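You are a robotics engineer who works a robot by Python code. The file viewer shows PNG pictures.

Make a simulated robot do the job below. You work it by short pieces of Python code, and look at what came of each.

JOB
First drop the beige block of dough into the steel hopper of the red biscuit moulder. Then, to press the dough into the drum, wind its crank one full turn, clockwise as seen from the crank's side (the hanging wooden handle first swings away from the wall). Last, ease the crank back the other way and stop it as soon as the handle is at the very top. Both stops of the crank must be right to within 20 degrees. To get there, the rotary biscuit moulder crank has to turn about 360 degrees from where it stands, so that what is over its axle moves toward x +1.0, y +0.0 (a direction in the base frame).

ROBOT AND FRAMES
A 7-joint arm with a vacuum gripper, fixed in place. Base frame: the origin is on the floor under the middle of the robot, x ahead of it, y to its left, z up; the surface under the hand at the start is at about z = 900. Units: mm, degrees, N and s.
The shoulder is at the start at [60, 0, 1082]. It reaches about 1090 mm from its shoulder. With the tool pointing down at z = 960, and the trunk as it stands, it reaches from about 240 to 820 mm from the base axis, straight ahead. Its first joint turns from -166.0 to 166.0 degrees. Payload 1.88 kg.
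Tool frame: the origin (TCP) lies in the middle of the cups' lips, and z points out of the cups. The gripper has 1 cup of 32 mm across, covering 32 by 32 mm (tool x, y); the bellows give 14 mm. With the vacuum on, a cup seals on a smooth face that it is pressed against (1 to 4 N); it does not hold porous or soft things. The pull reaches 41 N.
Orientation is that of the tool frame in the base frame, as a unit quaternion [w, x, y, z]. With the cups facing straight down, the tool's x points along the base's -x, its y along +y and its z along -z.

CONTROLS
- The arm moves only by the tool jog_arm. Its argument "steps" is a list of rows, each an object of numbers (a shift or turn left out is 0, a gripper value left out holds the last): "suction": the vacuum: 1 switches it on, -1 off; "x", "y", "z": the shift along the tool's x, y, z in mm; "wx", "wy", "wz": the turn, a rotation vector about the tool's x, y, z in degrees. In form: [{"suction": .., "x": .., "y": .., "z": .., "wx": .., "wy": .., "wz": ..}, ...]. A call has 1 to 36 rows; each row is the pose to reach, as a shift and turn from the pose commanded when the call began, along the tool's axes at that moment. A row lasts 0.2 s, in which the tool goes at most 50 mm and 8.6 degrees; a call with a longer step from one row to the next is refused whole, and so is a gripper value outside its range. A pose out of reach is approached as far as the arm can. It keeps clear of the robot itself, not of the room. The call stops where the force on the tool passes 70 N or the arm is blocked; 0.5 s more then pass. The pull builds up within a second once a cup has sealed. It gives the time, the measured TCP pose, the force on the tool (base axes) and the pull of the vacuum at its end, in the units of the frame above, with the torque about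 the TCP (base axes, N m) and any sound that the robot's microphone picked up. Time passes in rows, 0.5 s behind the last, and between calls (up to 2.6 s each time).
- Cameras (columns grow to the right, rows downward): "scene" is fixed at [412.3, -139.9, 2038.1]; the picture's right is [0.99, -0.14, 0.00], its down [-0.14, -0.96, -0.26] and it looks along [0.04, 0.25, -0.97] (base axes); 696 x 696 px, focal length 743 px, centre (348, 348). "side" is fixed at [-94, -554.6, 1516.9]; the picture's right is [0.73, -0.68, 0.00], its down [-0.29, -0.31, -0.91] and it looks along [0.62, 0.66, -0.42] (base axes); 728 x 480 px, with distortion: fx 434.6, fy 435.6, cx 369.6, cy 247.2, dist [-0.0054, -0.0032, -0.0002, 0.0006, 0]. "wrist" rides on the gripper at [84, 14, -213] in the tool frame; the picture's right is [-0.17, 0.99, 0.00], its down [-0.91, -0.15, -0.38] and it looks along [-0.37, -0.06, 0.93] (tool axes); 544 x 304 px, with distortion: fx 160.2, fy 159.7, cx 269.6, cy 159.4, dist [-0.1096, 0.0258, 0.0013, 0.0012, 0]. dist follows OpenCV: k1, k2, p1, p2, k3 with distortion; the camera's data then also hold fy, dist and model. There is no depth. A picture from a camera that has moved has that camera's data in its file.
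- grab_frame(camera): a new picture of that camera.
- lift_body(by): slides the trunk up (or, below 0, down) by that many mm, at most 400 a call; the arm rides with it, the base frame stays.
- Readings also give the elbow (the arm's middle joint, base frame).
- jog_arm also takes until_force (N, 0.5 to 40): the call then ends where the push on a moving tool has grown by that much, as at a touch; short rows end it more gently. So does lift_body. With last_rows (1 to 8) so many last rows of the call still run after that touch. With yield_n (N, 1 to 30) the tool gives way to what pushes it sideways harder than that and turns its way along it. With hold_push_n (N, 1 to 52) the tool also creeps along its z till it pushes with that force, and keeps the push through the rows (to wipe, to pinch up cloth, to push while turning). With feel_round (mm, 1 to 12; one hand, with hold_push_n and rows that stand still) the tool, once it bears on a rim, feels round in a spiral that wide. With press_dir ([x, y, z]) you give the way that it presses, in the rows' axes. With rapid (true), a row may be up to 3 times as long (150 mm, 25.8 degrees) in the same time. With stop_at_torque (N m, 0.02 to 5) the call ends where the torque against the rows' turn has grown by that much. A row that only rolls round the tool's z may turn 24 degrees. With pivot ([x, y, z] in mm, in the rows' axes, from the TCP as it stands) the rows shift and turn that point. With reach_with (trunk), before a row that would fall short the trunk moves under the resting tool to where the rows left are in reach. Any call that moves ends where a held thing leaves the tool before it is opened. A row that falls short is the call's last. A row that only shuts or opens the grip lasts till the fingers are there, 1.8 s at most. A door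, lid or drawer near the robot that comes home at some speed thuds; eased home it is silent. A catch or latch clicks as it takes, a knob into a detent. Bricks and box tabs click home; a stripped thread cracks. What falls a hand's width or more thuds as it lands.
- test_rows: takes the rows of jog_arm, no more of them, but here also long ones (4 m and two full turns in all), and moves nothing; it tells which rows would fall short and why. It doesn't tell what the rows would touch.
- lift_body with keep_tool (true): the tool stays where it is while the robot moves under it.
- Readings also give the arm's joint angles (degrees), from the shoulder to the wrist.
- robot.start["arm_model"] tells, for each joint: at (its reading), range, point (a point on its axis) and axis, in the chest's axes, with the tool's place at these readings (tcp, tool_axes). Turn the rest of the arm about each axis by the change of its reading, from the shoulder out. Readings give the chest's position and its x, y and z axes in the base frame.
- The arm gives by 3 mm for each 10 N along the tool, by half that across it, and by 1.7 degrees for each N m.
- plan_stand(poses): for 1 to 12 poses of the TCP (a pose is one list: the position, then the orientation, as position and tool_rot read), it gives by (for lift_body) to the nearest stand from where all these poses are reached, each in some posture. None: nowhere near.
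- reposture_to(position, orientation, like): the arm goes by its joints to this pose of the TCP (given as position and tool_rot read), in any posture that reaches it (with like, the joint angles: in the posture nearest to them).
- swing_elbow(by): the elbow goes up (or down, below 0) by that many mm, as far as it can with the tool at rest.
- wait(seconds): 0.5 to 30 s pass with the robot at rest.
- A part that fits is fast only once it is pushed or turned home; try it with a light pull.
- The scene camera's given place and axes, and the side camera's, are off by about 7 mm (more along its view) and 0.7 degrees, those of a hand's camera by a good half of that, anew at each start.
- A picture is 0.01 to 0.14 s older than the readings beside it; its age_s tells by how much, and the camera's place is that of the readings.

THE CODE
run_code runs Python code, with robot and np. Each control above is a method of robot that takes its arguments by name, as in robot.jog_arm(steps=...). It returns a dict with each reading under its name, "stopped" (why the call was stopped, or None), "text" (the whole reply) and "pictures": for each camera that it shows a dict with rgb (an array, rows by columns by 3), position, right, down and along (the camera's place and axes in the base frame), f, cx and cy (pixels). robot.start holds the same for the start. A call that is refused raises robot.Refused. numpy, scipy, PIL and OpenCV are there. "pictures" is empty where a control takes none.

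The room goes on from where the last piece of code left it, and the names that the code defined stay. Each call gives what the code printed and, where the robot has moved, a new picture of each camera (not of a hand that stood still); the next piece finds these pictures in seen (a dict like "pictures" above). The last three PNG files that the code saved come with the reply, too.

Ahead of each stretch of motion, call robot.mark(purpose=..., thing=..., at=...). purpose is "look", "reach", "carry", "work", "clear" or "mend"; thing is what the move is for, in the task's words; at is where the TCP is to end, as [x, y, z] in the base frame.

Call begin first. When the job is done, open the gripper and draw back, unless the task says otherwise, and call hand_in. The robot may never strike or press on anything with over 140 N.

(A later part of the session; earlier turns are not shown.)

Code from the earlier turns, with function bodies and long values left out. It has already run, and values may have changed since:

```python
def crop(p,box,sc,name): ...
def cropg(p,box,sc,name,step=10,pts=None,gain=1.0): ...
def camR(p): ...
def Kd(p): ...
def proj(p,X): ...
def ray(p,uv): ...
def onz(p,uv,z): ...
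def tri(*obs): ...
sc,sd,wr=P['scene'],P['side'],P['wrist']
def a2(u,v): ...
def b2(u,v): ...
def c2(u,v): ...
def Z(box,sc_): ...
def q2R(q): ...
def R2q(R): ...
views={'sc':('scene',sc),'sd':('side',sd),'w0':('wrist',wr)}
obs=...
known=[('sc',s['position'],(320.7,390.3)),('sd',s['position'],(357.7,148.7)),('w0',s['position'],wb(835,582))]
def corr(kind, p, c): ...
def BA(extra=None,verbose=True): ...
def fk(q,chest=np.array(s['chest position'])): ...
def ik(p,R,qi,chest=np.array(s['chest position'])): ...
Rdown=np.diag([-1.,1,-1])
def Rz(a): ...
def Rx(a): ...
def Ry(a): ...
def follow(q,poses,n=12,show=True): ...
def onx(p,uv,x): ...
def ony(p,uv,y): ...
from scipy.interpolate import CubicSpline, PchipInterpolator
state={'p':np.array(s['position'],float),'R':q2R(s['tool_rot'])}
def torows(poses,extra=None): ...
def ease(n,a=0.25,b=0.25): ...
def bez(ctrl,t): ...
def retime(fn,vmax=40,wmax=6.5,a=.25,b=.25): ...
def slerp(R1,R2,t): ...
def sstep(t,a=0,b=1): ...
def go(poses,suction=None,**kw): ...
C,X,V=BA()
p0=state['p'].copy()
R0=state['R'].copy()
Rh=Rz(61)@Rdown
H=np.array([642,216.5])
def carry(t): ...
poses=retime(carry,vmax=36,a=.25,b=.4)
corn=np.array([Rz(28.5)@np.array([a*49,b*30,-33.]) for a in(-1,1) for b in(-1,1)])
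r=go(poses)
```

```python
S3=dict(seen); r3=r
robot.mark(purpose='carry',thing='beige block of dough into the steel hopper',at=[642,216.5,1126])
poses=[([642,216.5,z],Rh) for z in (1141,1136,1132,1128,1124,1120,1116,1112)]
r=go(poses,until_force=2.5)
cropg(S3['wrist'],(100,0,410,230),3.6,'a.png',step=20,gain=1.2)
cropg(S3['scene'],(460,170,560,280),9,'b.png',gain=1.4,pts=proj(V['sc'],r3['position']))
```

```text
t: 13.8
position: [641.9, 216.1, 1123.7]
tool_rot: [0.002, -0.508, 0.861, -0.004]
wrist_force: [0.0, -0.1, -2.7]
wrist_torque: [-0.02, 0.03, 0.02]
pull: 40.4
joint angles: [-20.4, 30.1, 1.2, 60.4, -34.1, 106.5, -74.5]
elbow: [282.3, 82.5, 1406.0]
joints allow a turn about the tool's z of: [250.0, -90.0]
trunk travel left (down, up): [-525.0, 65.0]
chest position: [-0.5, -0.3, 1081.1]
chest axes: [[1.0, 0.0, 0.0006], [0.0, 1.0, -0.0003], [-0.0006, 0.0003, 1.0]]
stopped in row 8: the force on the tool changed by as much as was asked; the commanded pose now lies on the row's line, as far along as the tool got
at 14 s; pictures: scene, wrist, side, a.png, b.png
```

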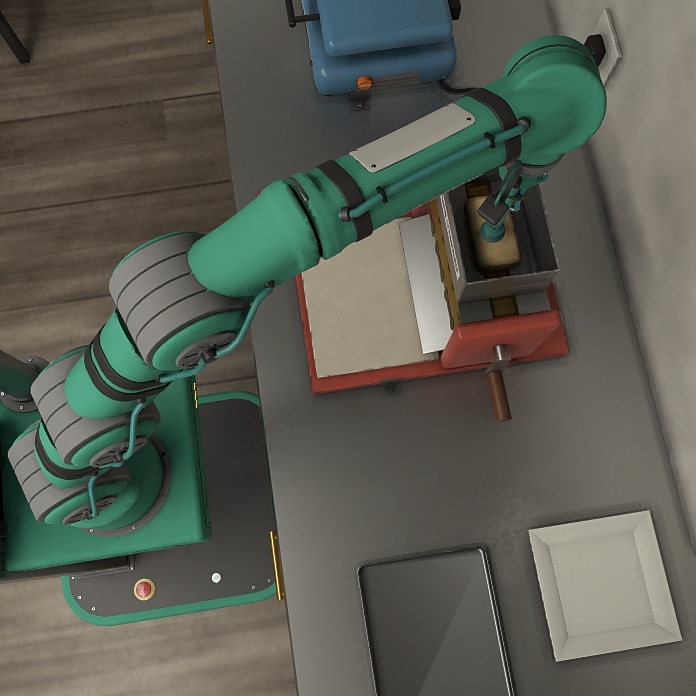

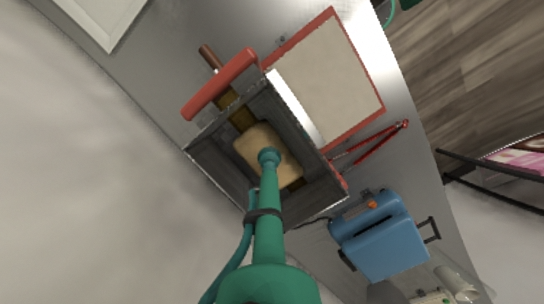

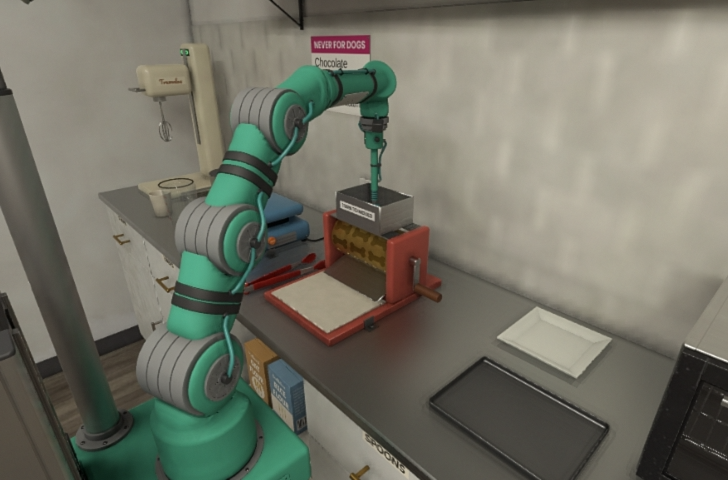

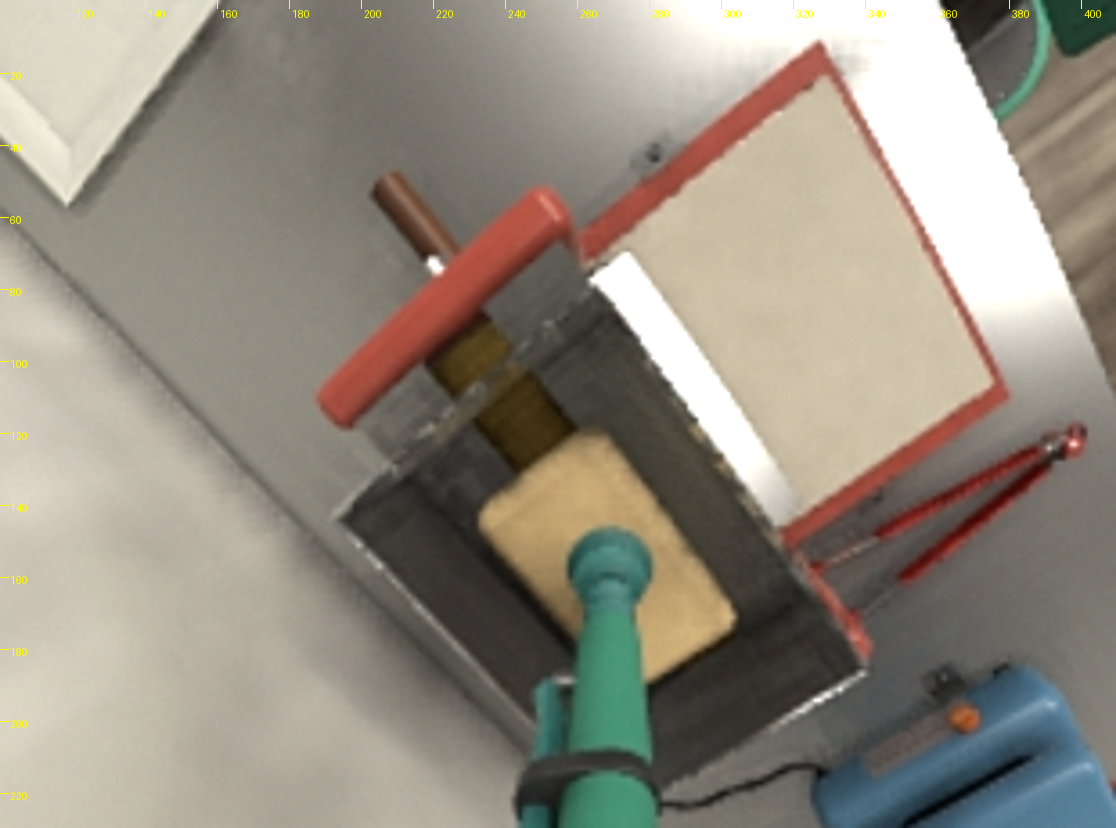

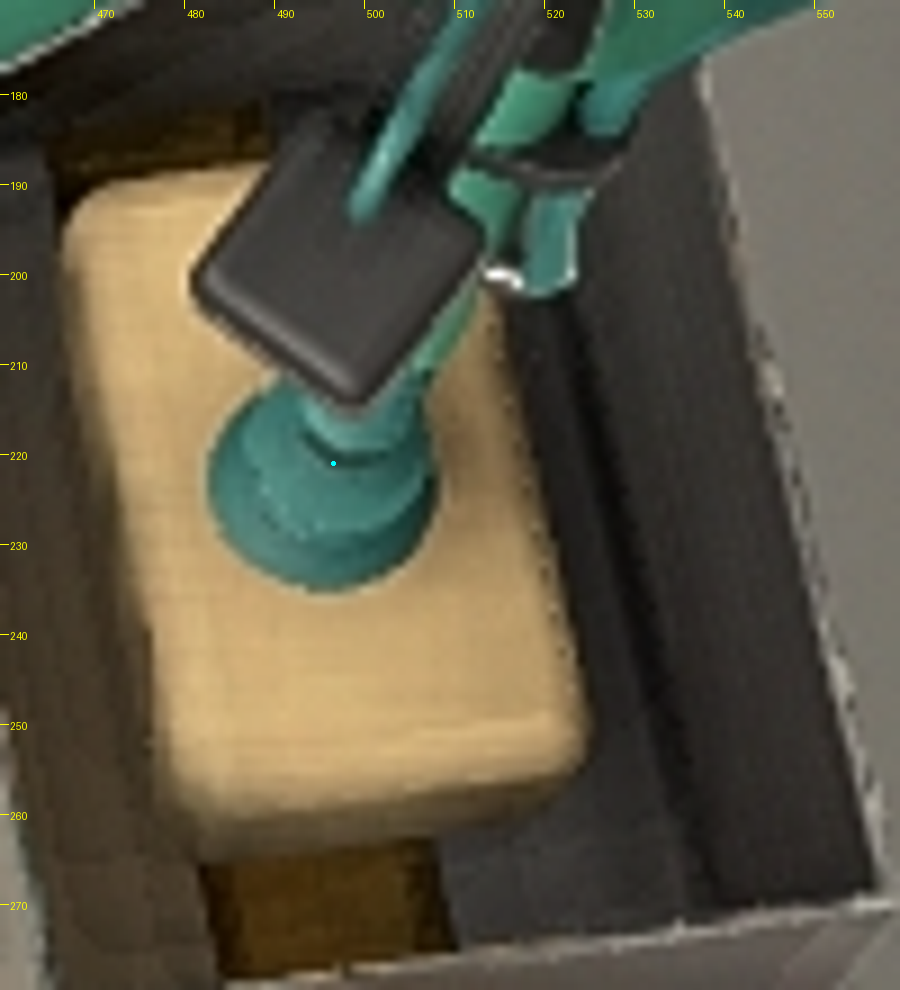

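```python
S4=dict(seen); r4=r
w3=Z((100,0),3.6)
views['w3']=('wrist',S3['wrist'])
for n,uv in {'pl2':(67,207),'belt1':(823,72),'belt2':(994,382),'chute1':(628,252),'htip':(385,181),'hopC':(335,517),'hopA':(868,672),'knob':(964,716)}.items(): obs[n]['w3']=w3(*uv)
known.append(('sc',r3['position'],(495.4,222.4)))
def extra(X):
    return [(X['htip'][2]-X['hroot'][2])/.5,(X['axle'][1]-X['hroot'][1])/1.0]
C,X,V=BA(extra)
cropg(S3['wrist'],(185,35,265,125),11,'a.png',step=10,gain=1.2,pts=proj(V['w3'],[X['htip'],X['hroot'],X['axle']]))
cropg(sd,(395,240,455,315),13,'b.png',gain=1.5,pts=proj(V['sd'],[X['htip'],X['hroot'],X['axle']]))
cropg(sc,(465,330,535,430),10,'c.png',gain=1.5,pts=proj(V['sc'],[X['htip'],X['hroot'],X['axle']]))
```

```text
cost 25.14753759096412
{'scene': array([-9.9,  4.6,  2.3,  0.7,  0.3, -0.9]), 'side': array([ 0.6,  3.5, -5. ,  0.2,  0. , -0.2]), 'wrist': array([-0.1,  0.1, 12. , -0. , -0.2,  0.4])}
hopA [ 585.3  302.6 1164. ] +- [0.9 1.4 2.2] [('sc', [0.3, -0.1]), ('sd', [-0.2, 0.1]), ('w0', [1.6, -0.2]), ('w3', [-0.2, -0.7])]
hopB [ 703.7  302.3 1163.9] +- [1.3 1.6 2.2] [('sc', [-0.1, -0.2]), ('sd', [0.3, -0.1]), ('w0', [-0.2, -0.3])]
hopC [ 702.   134.9 1163.8] +- [1.1 1.3 2.2] [('sc', [-0.4, -1.1]), ('sd', [-0.0, 0.4]), ('w0', [-0.3, 0.1]), ('w3', [-1.0, -0.1])]
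hopD [ 584.7  136.1 1163.9] +- [1.  1.1 2.1] [('sc', [0.2, 0.0]), ('sd', [-0.3, -0.2]), ('w0', [-0.2, -0.3])]
hopDlow [ 584.8  134.8 1092.5] +- [1.1 1.2 2.5] [('sc', [-0.1, -0.1]), ('sd', [0.3, -0.0]), ('w0', [-0.0, -0.1])]
pl1 [ 650.9 -171.9  921.9] +- [1.7 1.3 2.4] [('sc', [-0.2, -0.0]), ('sd', [0.2, -0.1]), ('w0', [0.2, 0.3])]
pl2 [ 831.7 -171.8  922. ] +- [1.9 1.5 2.4] [('sc', [0.1, -0.0]), ('sd', [-0.3, 0.4]), ('w3', [-0.1, -0.0])]
pl3 [ 830.8 -352.4  922. ] +- [2.3 1.6 2.5] [('sc', [0.1, 0.0]), ('sd', [-0.0, 0.2]), ('w0', [0.3, -0.1])]
pl4 [ 650.1 -352.2  921.8] +- [2.  1.5 2.4] [('sc', [-0.4, -0.1]), ('sd', [0.5, -0.3]), ('w0', [0.2, 0.8])]
belt1 [382.8  99.  923.3] +- [1.  1.  2.1] [('sd', [-0.6, -0.2]), ('w0', [0.0, -0.1]), ('w1', [-0.0, 0.1]), ('sc', [0.4, 0.8]), ('w3', [0.6, 0.3])]
belt2 [383.5 339.8 923.3] +- [1.1 1.6 2.2] [('sd', [-0.1, -0.1]), ('w0', [0.3, -0.4]), ('sc', [0.1, 0.6]), ('w3', [0.1, 0.6])]
chute1 [547.8 109.  930.9] +- [1.1 1.1 2.2] [('sc', [0.3, 0.2]), ('sd', [0.1, -0.0]), ('w0', [0.5, 0.3]), ('w1', [0.6, -0.6]), ('w3', [-0.1, -0.3])]
chute2 [548.  327.1 931.1] +- [1.2 1.6 2.2] [('sc', [-0.2, 0.0]), ('sd', [-0.4, -0.4]), ('w0', [0.3, 0.0]), ('w1', [-0.3, 0.2])]
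htip [641.3 -13.6 956.5] +- [1.3 1.2 2.2] [('sc', [-0.2, 0.5]), ('sd', [-0.0, -0.1]), ('w1', [0.2, 0.2]), ('w3', [0.0, 0.5])]
hroot [642.4  59.3 956.6] +- [1.3 1.2 2.2] [('sc', [-0.1, -0.2]), ('sd', [-0.1, -1.1]), ('w0', [-0.4, -0.2]), ('w1', [-1.1, -0.1])]
axle [ 641.9   59.2 1027.1] +- [1.3 1.2 2.6] [('sc', [-0.1, -0.0]), ('sd', [0.2, -0.0]), ('w0', [0.3, -0.1])]
dough [ 343.2 -160.4  928.8] +- [1.4 1.3 2.3] [('sc', [-0.3, -0.4]), ('sd', [0.4, 0.1]), ('w0', [-0.5, 0.4])]
knob [533.2 573.4 950.6] +- [1.5 3.3 4.3] [('sc', [0.0, 0.1]), ('sd', [0.3, 0.4]), ('w0', [-0.0, -0.1]), ('w3', [0.5, 0.6])]
known sc [-0.1  0.5]
known sd [-0.   0.4]
known w0 [0.4 0.2]
known sd [-0.2  0.1]
known sc [ 0.5 -0.3]
at 14 s; pictures: a.png, b.png, c.png
```

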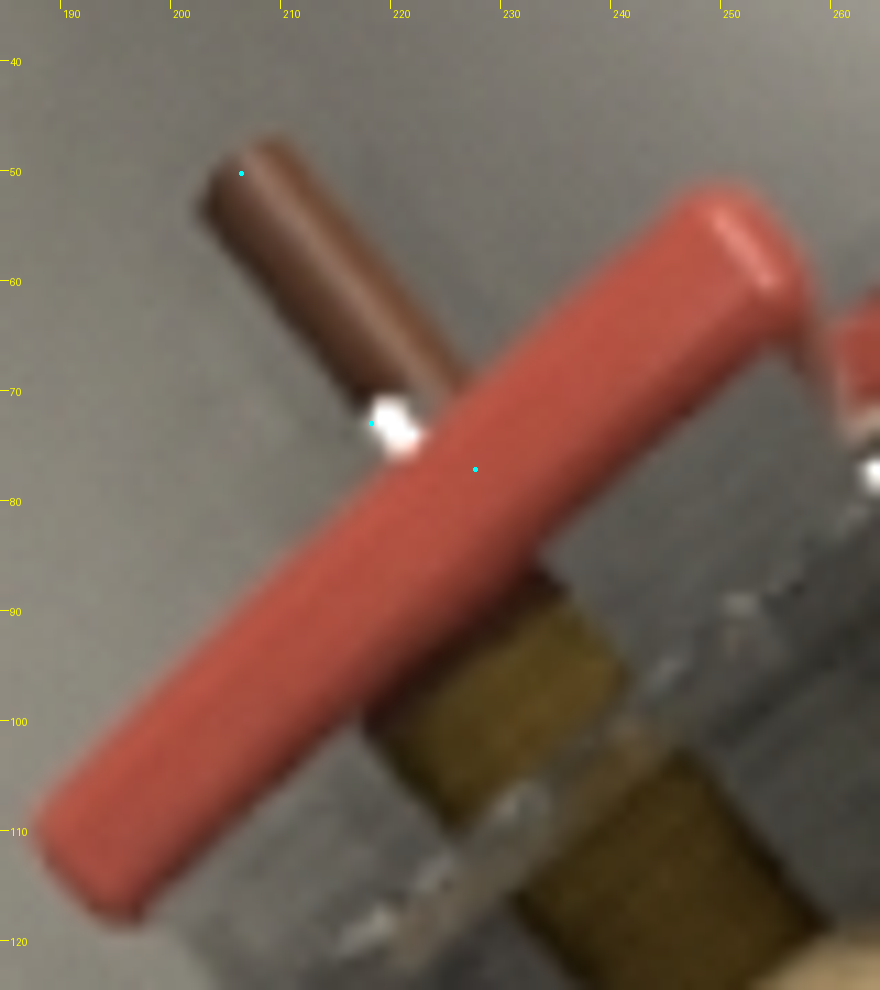

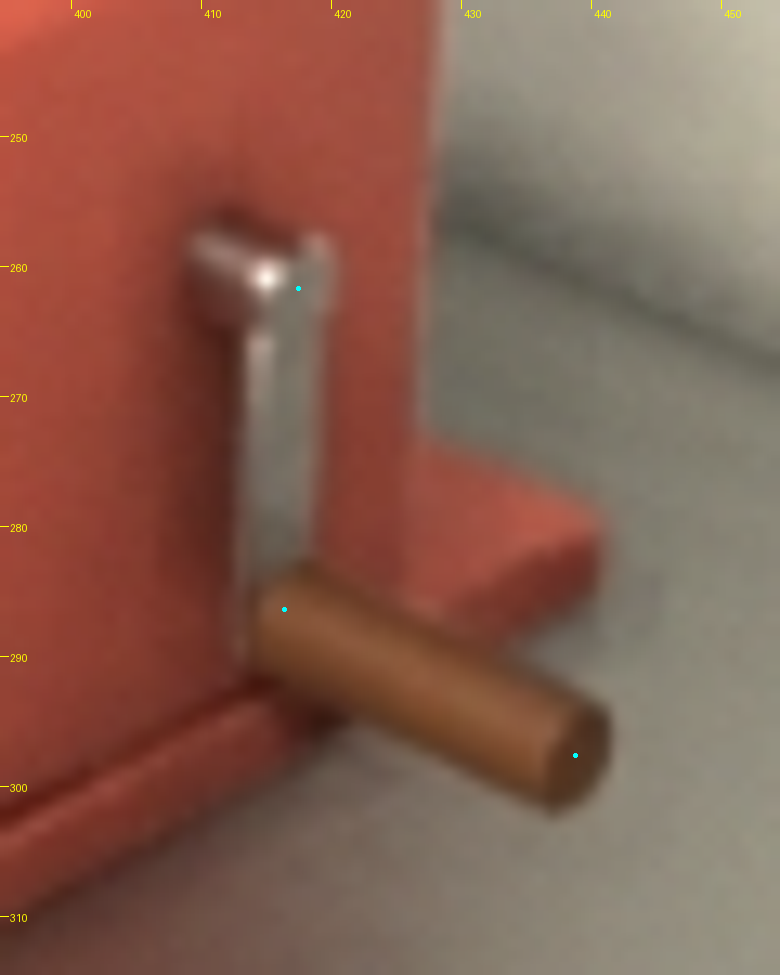

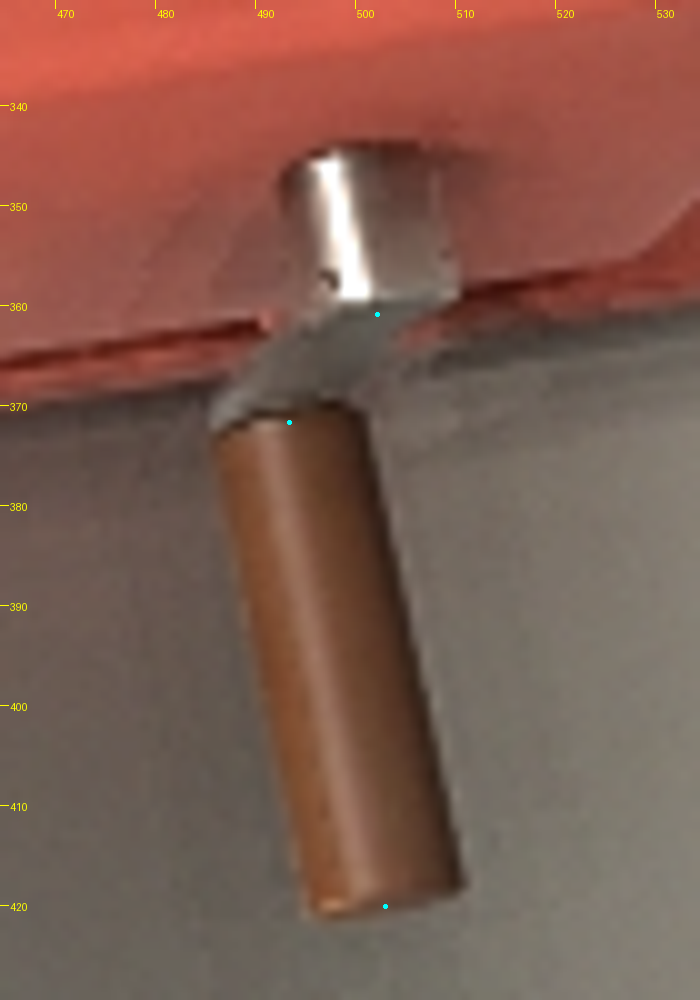

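```python
robot.mark(purpose='clear',thing='beige block of dough',at=[642,216,1190])
p0=state['p'].copy();R0=state['R'].copy()
r=go([(p0,R0)]*2,suction={0:-1})
AXL=np.array([642.5,1027.]);RC=73.;YC=20.
Rc=Rx(75)@Rdown
def cup(psi,R=None,y=None):
    R=RC if R is None else R
    a=np.radians(psi);return np.array([AXL[0]-R*np.sin(a),YC if y is None else y,AXL[1]-R*np.cos(a)])
way=np.array([p0,[642,215,1160],[644,196,1192],[655,130,1203],[676,45,1160],[690,12,1070],[690,14,1005],cup(-37)])
dd=np.r_[0,np.cumsum(np.linalg.norm(np.diff(way,axis=0),axis=1))];sp=CubicSpline(dd/dd[-1],way,bc_type='natural')
poses=retime(lambda t:(sp(t),slerp(R0,Rc,sstep(t,.12,.9))),vmax=36,wmax=6.5,a=.2,b=.3)
q=np.array(r['joint angles'])
for p,R in poses:
    q,e=ik(p,R,q);print(p,R[:,2].round(2).tolist(),q,round(e,1),fk(q)[2][5])
print(len(poses),robot.test_rows(steps=torows(poses))['text'])
print(robot.plan_stand(poses=[list(cup(a))+R2q(Rc) for a in range(0,360,30)])['text'])
```

```text
t: 15.2
position: [642.1, 215.9, 1123.8]
tool_rot: [0.002, -0.508, 0.861, -0.004]
wrist_force: [0.2, 1.0, 0.8]
mean force: [0.07, -0.05, -0.42]
wrist_torque: [0.01, -0.01, -0.01]
pull: 0.1
joint angles: [-20.4, 29.8, 1.3, 60.8, -34.1, 106.4, -74.4]
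elbow: [279.7, 81.4, 1404.7]
joints allow a turn about the tool's z of: [250.0, -90.0]
trunk travel left (down, up): [-525.0, 65.0]
chest position: [0.6, 0.6, 1081.1]
chest axes: [[1.0, 0.0, -0.0007], [0.0, 1.0, -0.0007], [0.0007, 0.0007, 1.0]]
[ 641.9  216.5 1129.7] [0.01, -0.0, -1.0] [-20.6  30.4   0.8  59.8 -34.8 107.7 -74.9] 0.0 [ 639.5  217.9 1435.7]
[ 641.8  216.8 1146.8] [0.01, -0.0, -1.0] [-20.6  31.4  -0.7  57.5 -36.7 111.5 -76.8] 0.0 [ 639.5  218.2 1452.8]
[ 642.4  210.8 1172.2] [0.01, -0.0, -1.0] [-20.1  33.   -2.9  54.1 -39.9 117.5 -80.5] 0.0 [ 640.   212.2 1478.2]
[ 644.8  189.9 1196.3] [-0.01, 0.02, -1.0] [-17.4  34.7  -5.   50.5 -42.2 124.2 -85.8] 0.0 [ 646.7  184.1 1502.2]
[ 649.5  159.7 1204.7] [-0.05, 0.1, -0.99] [-12.2  36.4  -6.1  48.1 -40.6 129.4 -89.9] 0.0 [ 663.9  130.4 1509. ]
[ 653.9  135.5 1203.8] [-0.09, 0.18, -0.98] [ -7.5  38.   -6.4  46.6 -37.8 133.  -92.1] 0.0 [ 679.9   81.  1503.7]
[ 658.   115.5 1200.2] [-0.12, 0.26, -0.96] [ -3.2  39.7  -6.4  45.4 -34.9 136.  -93.6] 0.0 [ 693.8   35.5 1493.4]
[ 661.7   98.3 1195.2] [-0.14, 0.34, -0.93] [  0.6  41.3  -6.3  44.5 -31.9 138.7 -94.4] 0.0 [ 705.5   -7.  1479.1]
[ 665.3   83.3 1188.9] [-0.16, 0.43, -0.89] [  4.1  42.8  -5.9  44.  -28.5 140.7 -94.6] 0.0 [ 715.   -47.  1461.3]
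[ 668.8   69.8 1181.4] [-0.18, 0.5, -0.85] [  7.3  44.1  -5.1  44.  -24.8 141.9 -94.1] 0.0 [ 722.3  -84.7 1440.1]
[ 672.1   57.8 1172.7] [-0.18, 0.58, -0.79] [ 10.2  45.1  -4.1  44.5 -20.5 142.2 -92.9] 0.0 [ 727.3 -119.9 1415.6]
[ 675.3   47.2 1162.5] [-0.18, 0.65, -0.74] [ 12.8  45.8  -2.7  45.5 -15.9 141.7 -91.4] 0.0 [ 730.  -152.5 1387.9]
[ 678.4   38.  1150.8] [-0.17, 0.72, -0.67] [ 15.2  46.2  -1.1  46.9 -10.9 140.5 -89.5] 0.0 [ 730.5 -182.1 1356.9]
[ 681.3   30.  1137.3] [-0.16, 0.78, -0.61] [ 17.3  46.5   0.8  48.7  -5.7 138.8 -87.6] 0.0 [ 728.7 -208.6 1322.8]
[ 684.1   23.3 1121.8] [-0.13, 0.83, -0.54] [ 19.2  46.8   2.9  50.8  -0.5 136.8 -85.7] 0.0 [ 724.7 -231.9 1285.7]
[ 686.7   17.8 1104. ] [-0.1, 0.88, -0.46] [ 20.9  47.1   5.   53.1   4.8 134.6 -84.1] 0.0 [ 718.5 -251.8 1245.3]
[ 689.    13.5 1083. ] [-0.07, 0.92, -0.39] [ 22.4  47.6   7.3  55.5   9.9 132.2 -82.9] 0.0 [ 710.3 -267.9 1201.3]
[ 690.7   11.2 1056.9] [-0.03, 0.95, -0.31] [ 23.5  48.5   9.7  57.8  14.9 129.8 -82.3] 0.0 [ 700.4 -279.2 1153. ]
[ 691.    11.7 1027.2] [-0.0, 0.96, -0.27] [ 24.1  49.8  11.7  59.4  18.5 127.4 -82.5] 0.0 [ 692.2 -283.3 1108.5]
[ 689.8   14.4 1002.4] [0.0, 0.97, -0.26] [ 24.   51.   12.7  59.8  19.7 125.5 -83.3] 0.0 [ 689.7 -281.2 1081.6]
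[688.1  17.3 983.9] [0.0, 0.97, -0.26] [ 23.9  51.8  13.5  60.   20.4 124.  -84. ] 0.0 [ 688.  -278.3 1063.2]
[686.9  19.3 972.5] [0.0, 0.97, -0.26] [ 23.8  52.3  14.   60.2  20.9 123.1 -84.5] 0.0 [ 686.8 -276.3 1051.8]
[686.4  20.  968.7] [0.0, 0.97, -0.26] [ 23.7  52.5  14.1  60.2  21.  122.8 -84.6] 0.0 [ 686.3 -275.6 1047.9]
23 every row is in reach
by: 0.0
at 15 s; pictures: scene, wrist, side
```

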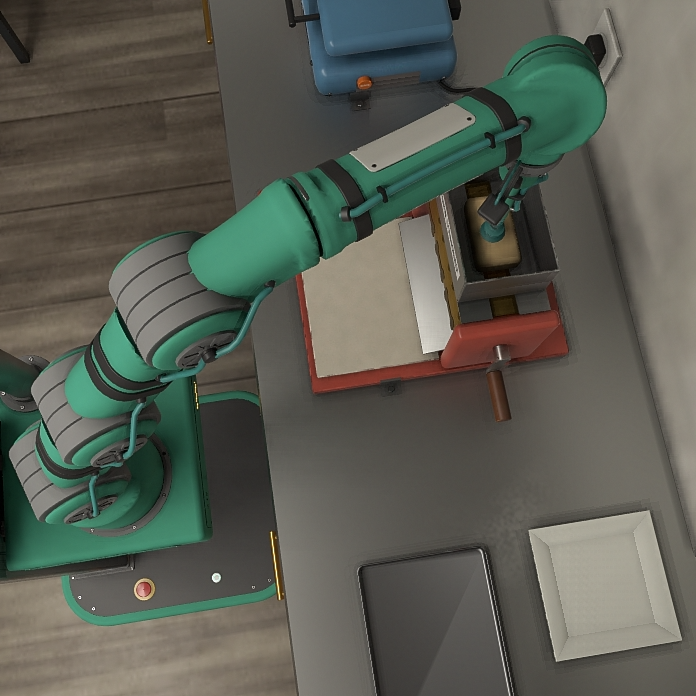

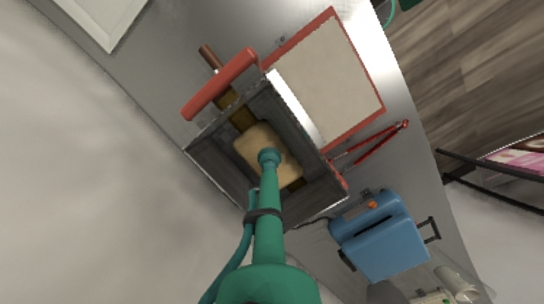

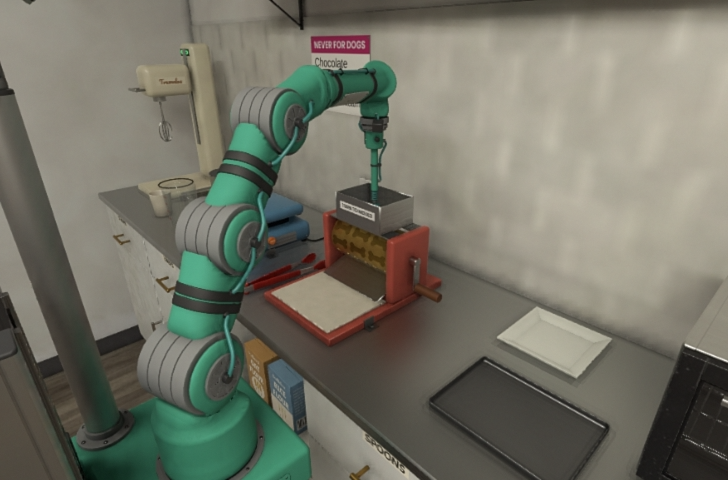

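```python
E0=R0@(Rz(61)@Rdown).T
def ori(t):
    u=sstep(t,.12,.9); return slerp(E0,np.eye(3),u)@Rx(75*u)@Rz(61*(1-u))@Rdown
poses=retime(lambda t:(sp(t),ori(t)),vmax=36,wmax=6.5,a=.2,b=.3)
tr=robot.test_rows(steps=torows(poses))['text'];print(len(poses),tr)
assert 'every row' in tr
robot.mark(purpose='reach',thing='wooden handle of the crank',at=cup(-37).tolist())
r=go(poses)
```

```text
23 every row is in reach
t: 21.0
position: [686.8, 19.1, 967.5]
tool_rot: [-0.004, 0.003, 0.793, 0.61]
wrist_force: [-0.4, 0.0, 0.4]
wrist_torque: [0.0, 0.0, 0.0]
pull: 0.1
joint angles: [23.8, 52.5, 13.8, 60.7, 20.8, 123.1, -84.6]
elbow: [384.2, -141.3, 1244.8]
joints allow a turn about the tool's z of: [250.0, -90.0]
trunk travel left (down, up): [-525.0, 65.0]
chest position: [1.9, -0.7, 1082.0]
chest axes: [[1.0, 0.0, -0.001], [0.0, 1.0, 0.0002], [0.001, -0.0002, 1.0]]
at 21 s; pictures: scene, wrist, side
```

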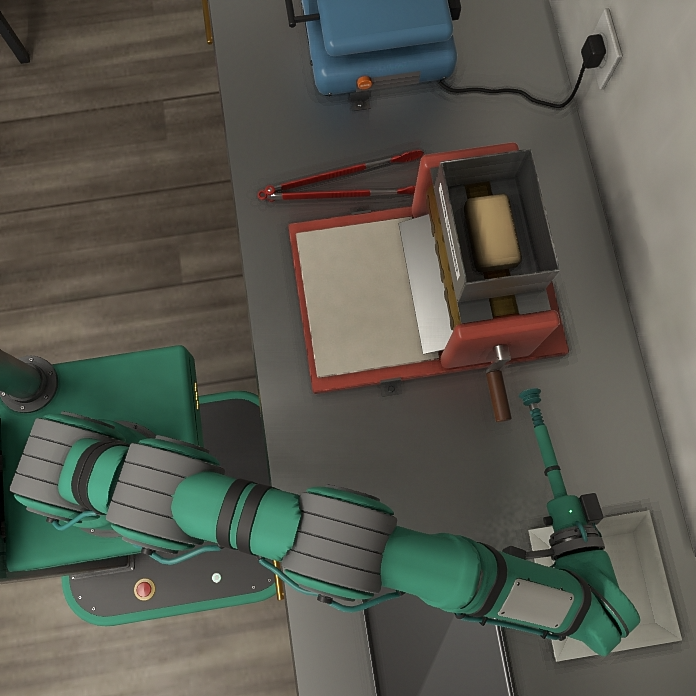

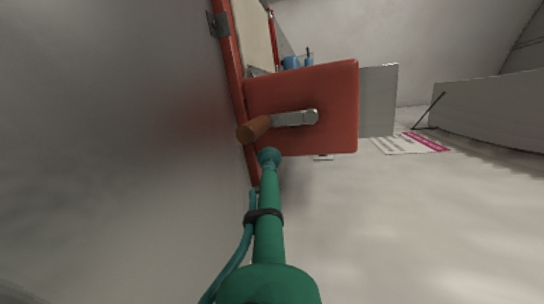

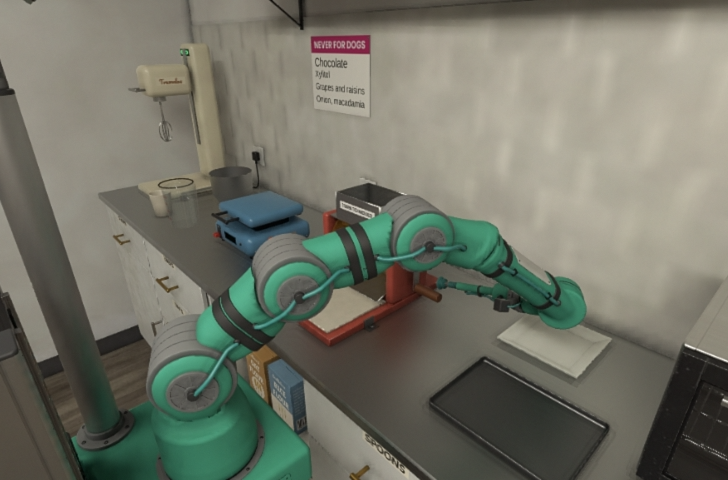

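```python
S5=dict(seen); r5=r
W=corr('wrist',S5['wrist'],C['wrist'])
cropg(S5['wrist'],(225,90,335,180),10,'a.png',gain=1.7,pts=proj(W,[X['htip'],X['hroot'],X['axle'],r['position']]))
cropg(S5['scene'],(475,335,565,450),9,'b.png',gain=1.4,pts=proj(V['sc'],[r['position']]))
cropg(S5['side'],(400,250,480,320),11,'c.png',gain=1.5,pts=proj(V['sd'],[r['position']]))
```

```text
at 21 s; pictures: a.png, b.png, c.png
```

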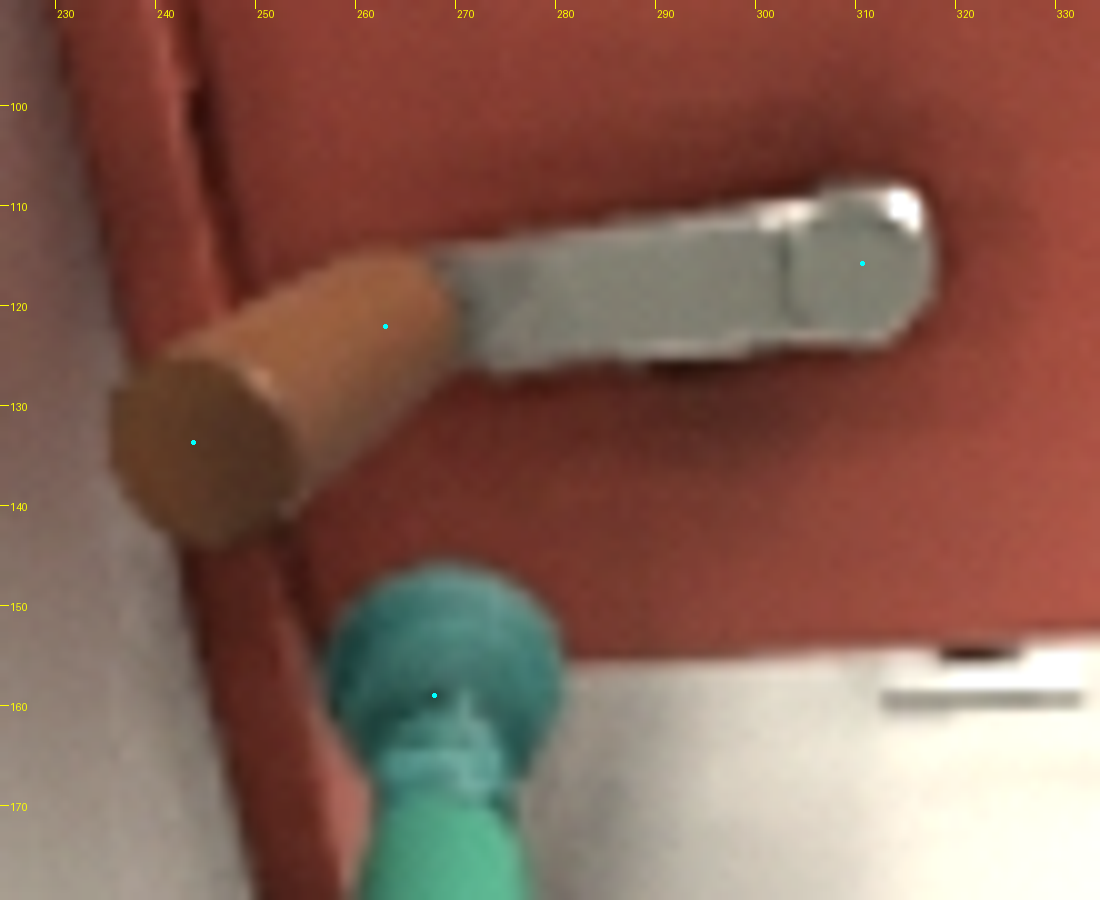

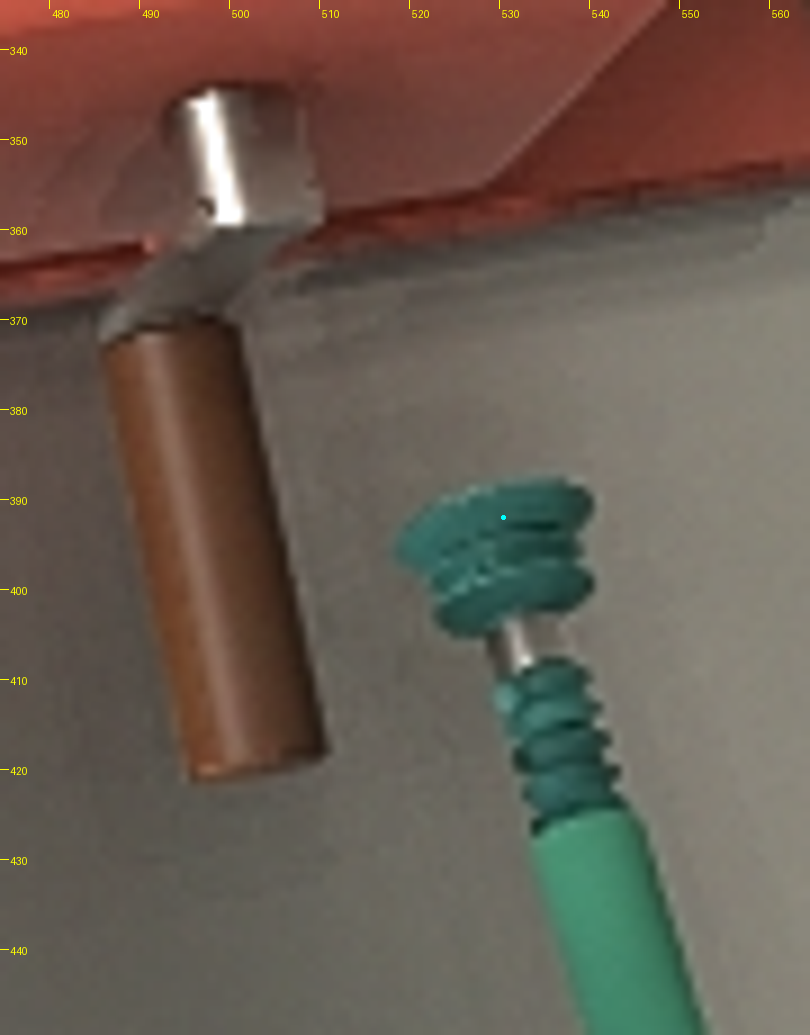

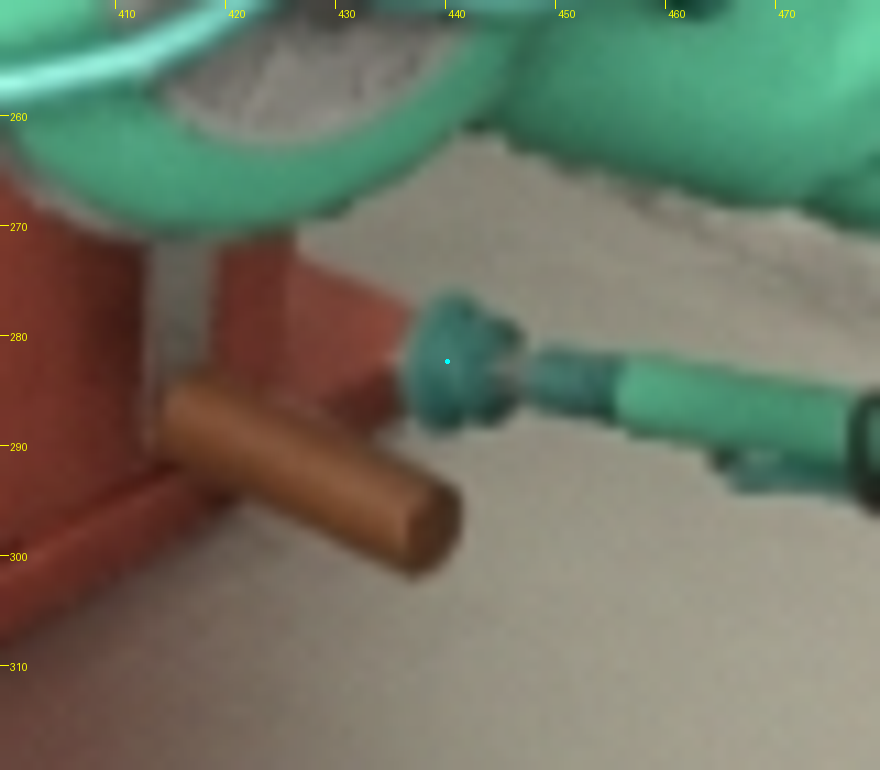

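```python
views['w5']=('wrist',S5['wrist'])
obs['axle']['w5']=(310.4,116.7);obs['htip']['w5']=(244.4,134.5)
known+= [('sc',r5['position'],(529.4,392.7)),('sd',r5['position'],(439.7,282.3))]
C,X,V=BA(extra,verbose=False);print(X['axle'],X['htip'],X['hroot'])
AXL=np.array([(X['axle'][0]+X['htip'][0])/2,X['axle'][2]]);RH=X['axle'][2]-X['htip'][2];RC=RH+1.5
LAG=np.degrees(np.arccos((RH**2+RC**2-28**2)/(2*RH*RC)));print(AXL,RH,RC,LAG)
assert abs(AXL[0]-642.5)<3 and abs(AXL[1]-1027)<3 and 67<RH<75
robot.mark(purpose='work',thing='crank: one full turn clockwise',at=cup(360-LAG).tolist())
psis=-37+(70+37)*ease(28,.1,.1)
r=go([(cup(a),Rc) for a in psis],until_force=25)
```

```text
[ 643.    59.5 1026.2] [642.3 -13.4 956.4] [643.2  59.6 956.4]
[ 642.6 1026.2] 69.77637577479572 71.27637577479572 22.86735002667983
t: 27.2
position: [573.3, 17.6, 1001.6]
tool_rot: [-0.005, 0.003, 0.792, 0.61]
wrist_force: [1.0, -1.0, -3.2]
wrist_torque: [0.12, 0.0, 0.03]
pull: 0.0
joint angles: [28.3, 33.3, 21.1, 82.2, 17.7, 120.7, -93.3]
elbow: [317.2, -141.3, 1331.1]
joints allow a turn about the tool's z of: [260.0, -80.0]
trunk travel left (down, up): [-525.0, 65.0]
chest position: [1.9, -0.7, 1082.0]
chest axes: [[1.0, 0.0, -0.001], [0.0, 1.0, 0.0002], [0.001, -0.0002, 1.0]]
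at 27 s; pictures: scene, wrist, side
```

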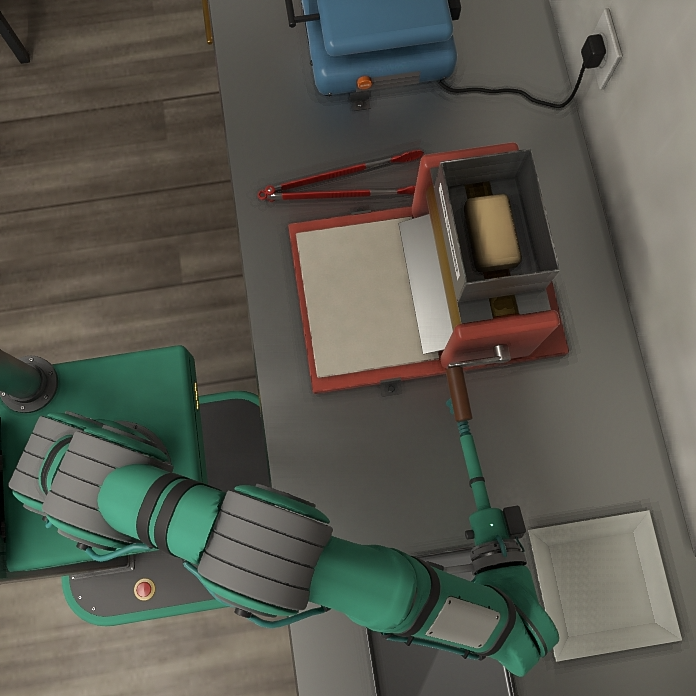

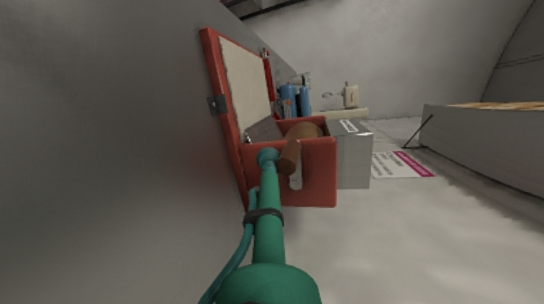

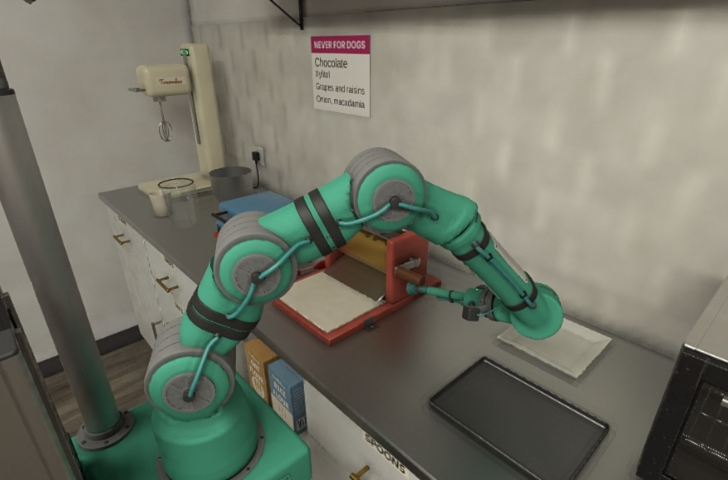

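```python
state['p'],state['R']=cup(70),Rc
S6=dict(seen); r6=r
def hpt(th,y):
    a=np.radians(th);return np.array([AXL[0]-RH*np.sin(a),y,AXL[1]-RH*np.cos(a)])
def ang(p,uv,y=-13.4):
    Q=ony(p,uv,y);d=Q[[0,2]]-AXL;return np.degrees(np.arctan2(-d[0],-d[1]))%360,np.linalg.norm(d)
W=corr('wrist',S6['wrist'],C['wrist'])
cropg(S6['wrist'],(240,120,330,205),10,'a.png',gain=1.8,pts=proj(W,[hpt(70+LAG,-13.4),hpt(70+LAG,59.5),X['axle']]))
cropg(S6['scene'],(425,335,525,450),8,'b.png',gain=1.4,pts=proj(V['sc'],[hpt(70+LAG,-13.4),hpt(70+LAG,59.5)]))
cropg(S6['side'],(380,240,460,310),11,'c.png',gain=1.5,pts=proj(V['sd'],[hpt(70+LAG,-13.4),hpt(70+LAG,59.5)]))
```

```text
at 27 s; pictures: a.png, b.png, c.png
```

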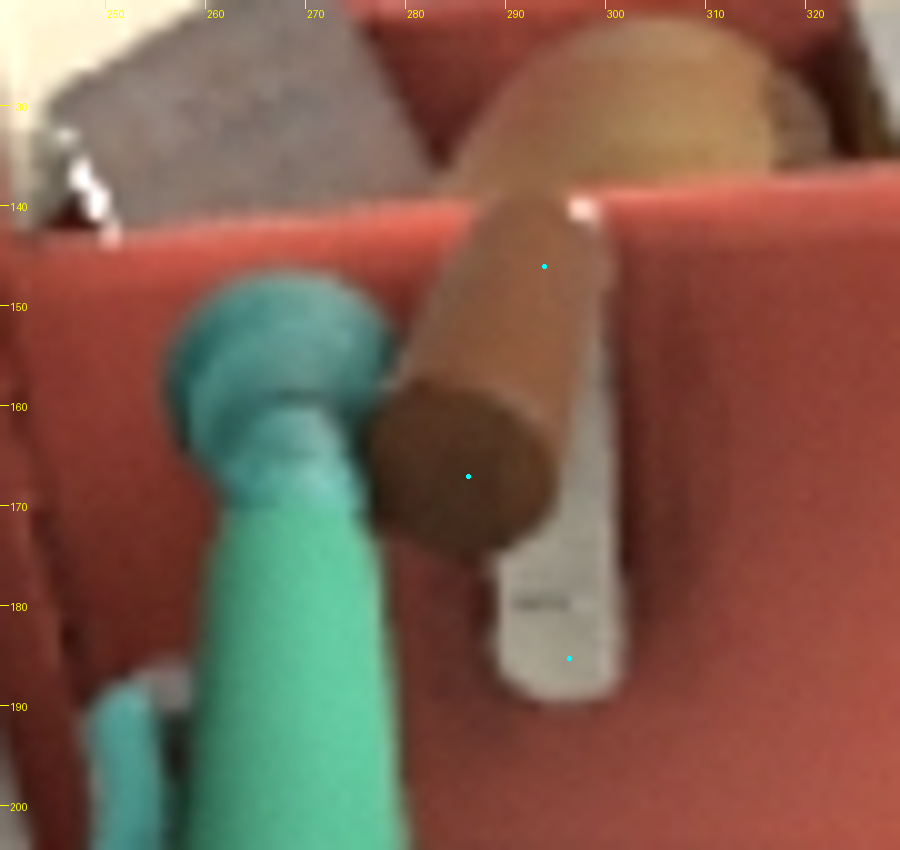

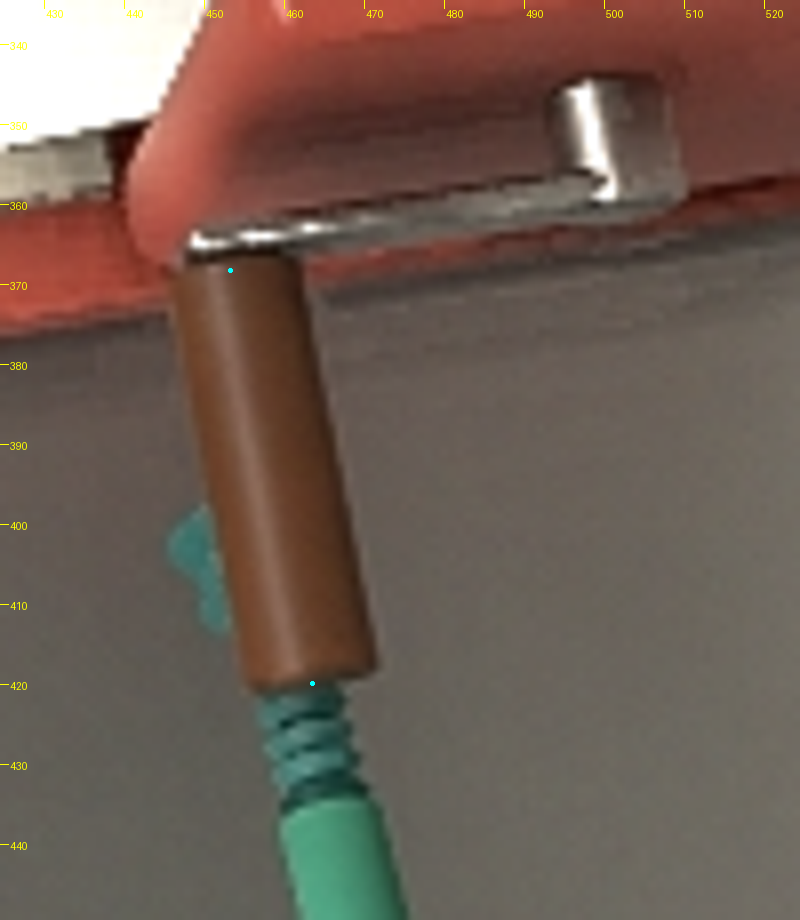

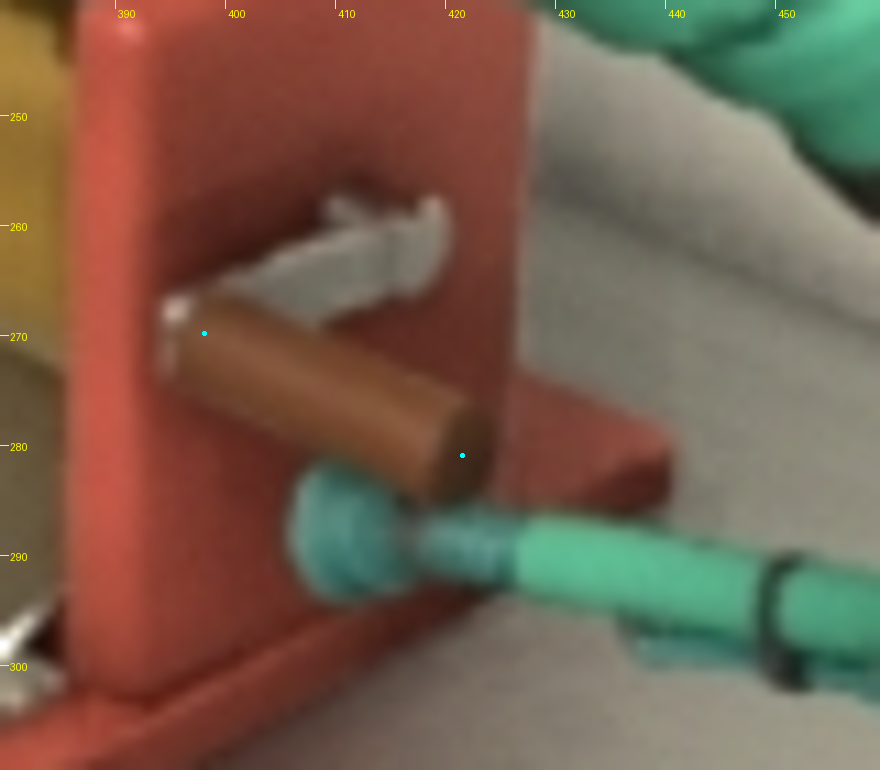

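```python
pe=360-LAG+1
robot.mark(purpose='work',thing='crank: one full turn clockwise',at=cup(pe).tolist())
psis=70+(pe-70)*ease(36,.1,.2)
poses=[(cup(a),Rc) for a in psis]
tr=robot.test_rows(steps=torows(poses))['text'];assert 'every row' in tr
r=go(poses)
```

```text
t: 34.7
position: [670.5, 19.3, 960.7]
tool_rot: [-0.003, 0.003, 0.793, 0.61]
wrist_force: [2.6, -0.6, 1.4]
wrist_torque: [-0.04, 0.03, 0.01]
pull: 0.1
joint angles: [24.4, 49.6, 16.8, 63.2, 20.9, 121.8, -86.5]
elbow: [377.7, -144.3, 1256.7]
joints allow a turn about the tool's z of: [260.0, -80.0]
trunk travel left (down, up): [-525.0, 65.0]
chest position: [2.1, -0.7, 1082.0]
chest axes: [[1.0, 0.0, -0.0012], [0.0, 1.0, 0.0002], [0.0012, -0.0002, 1.0]]
at 35 s; pictures: scene, wrist, side
```

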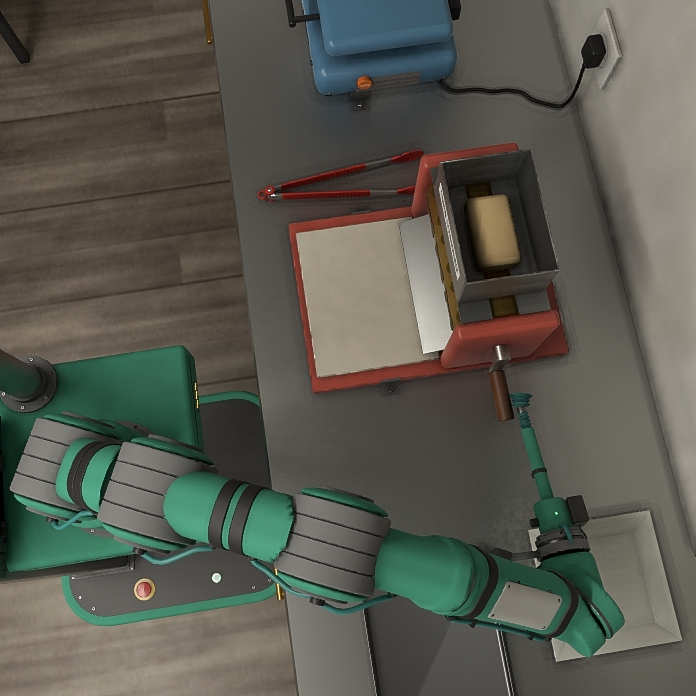

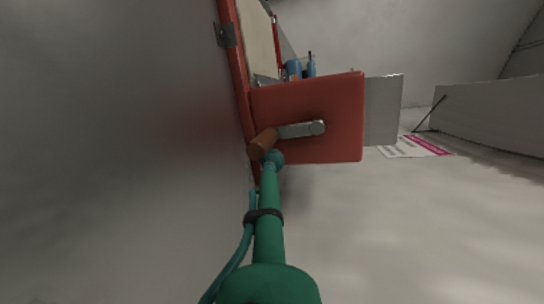

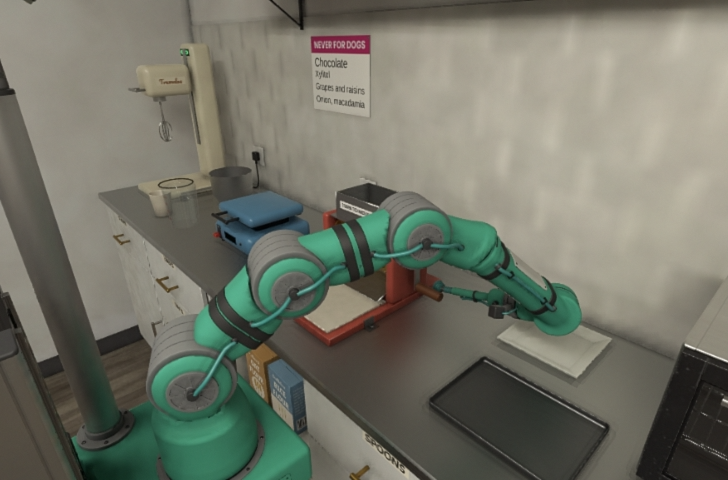

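```python
S7=dict(seen); r7=r
W=corr('wrist',S7['wrist'],C['wrist'])
cropg(S7['wrist'],(235,105,335,185),10,'a.png',gain=1.8,pts=proj(W,[hpt(360,-13.4),hpt(360,59.5),X['axle']]))
cropg(S7['scene'],(475,335,565,450),9,'b.png',gain=1.4,pts=proj(V['sc'],[hpt(a,-13.4) for a in (350,360,370)]))
```

```text
at 35 s; pictures: a.png, b.png
```

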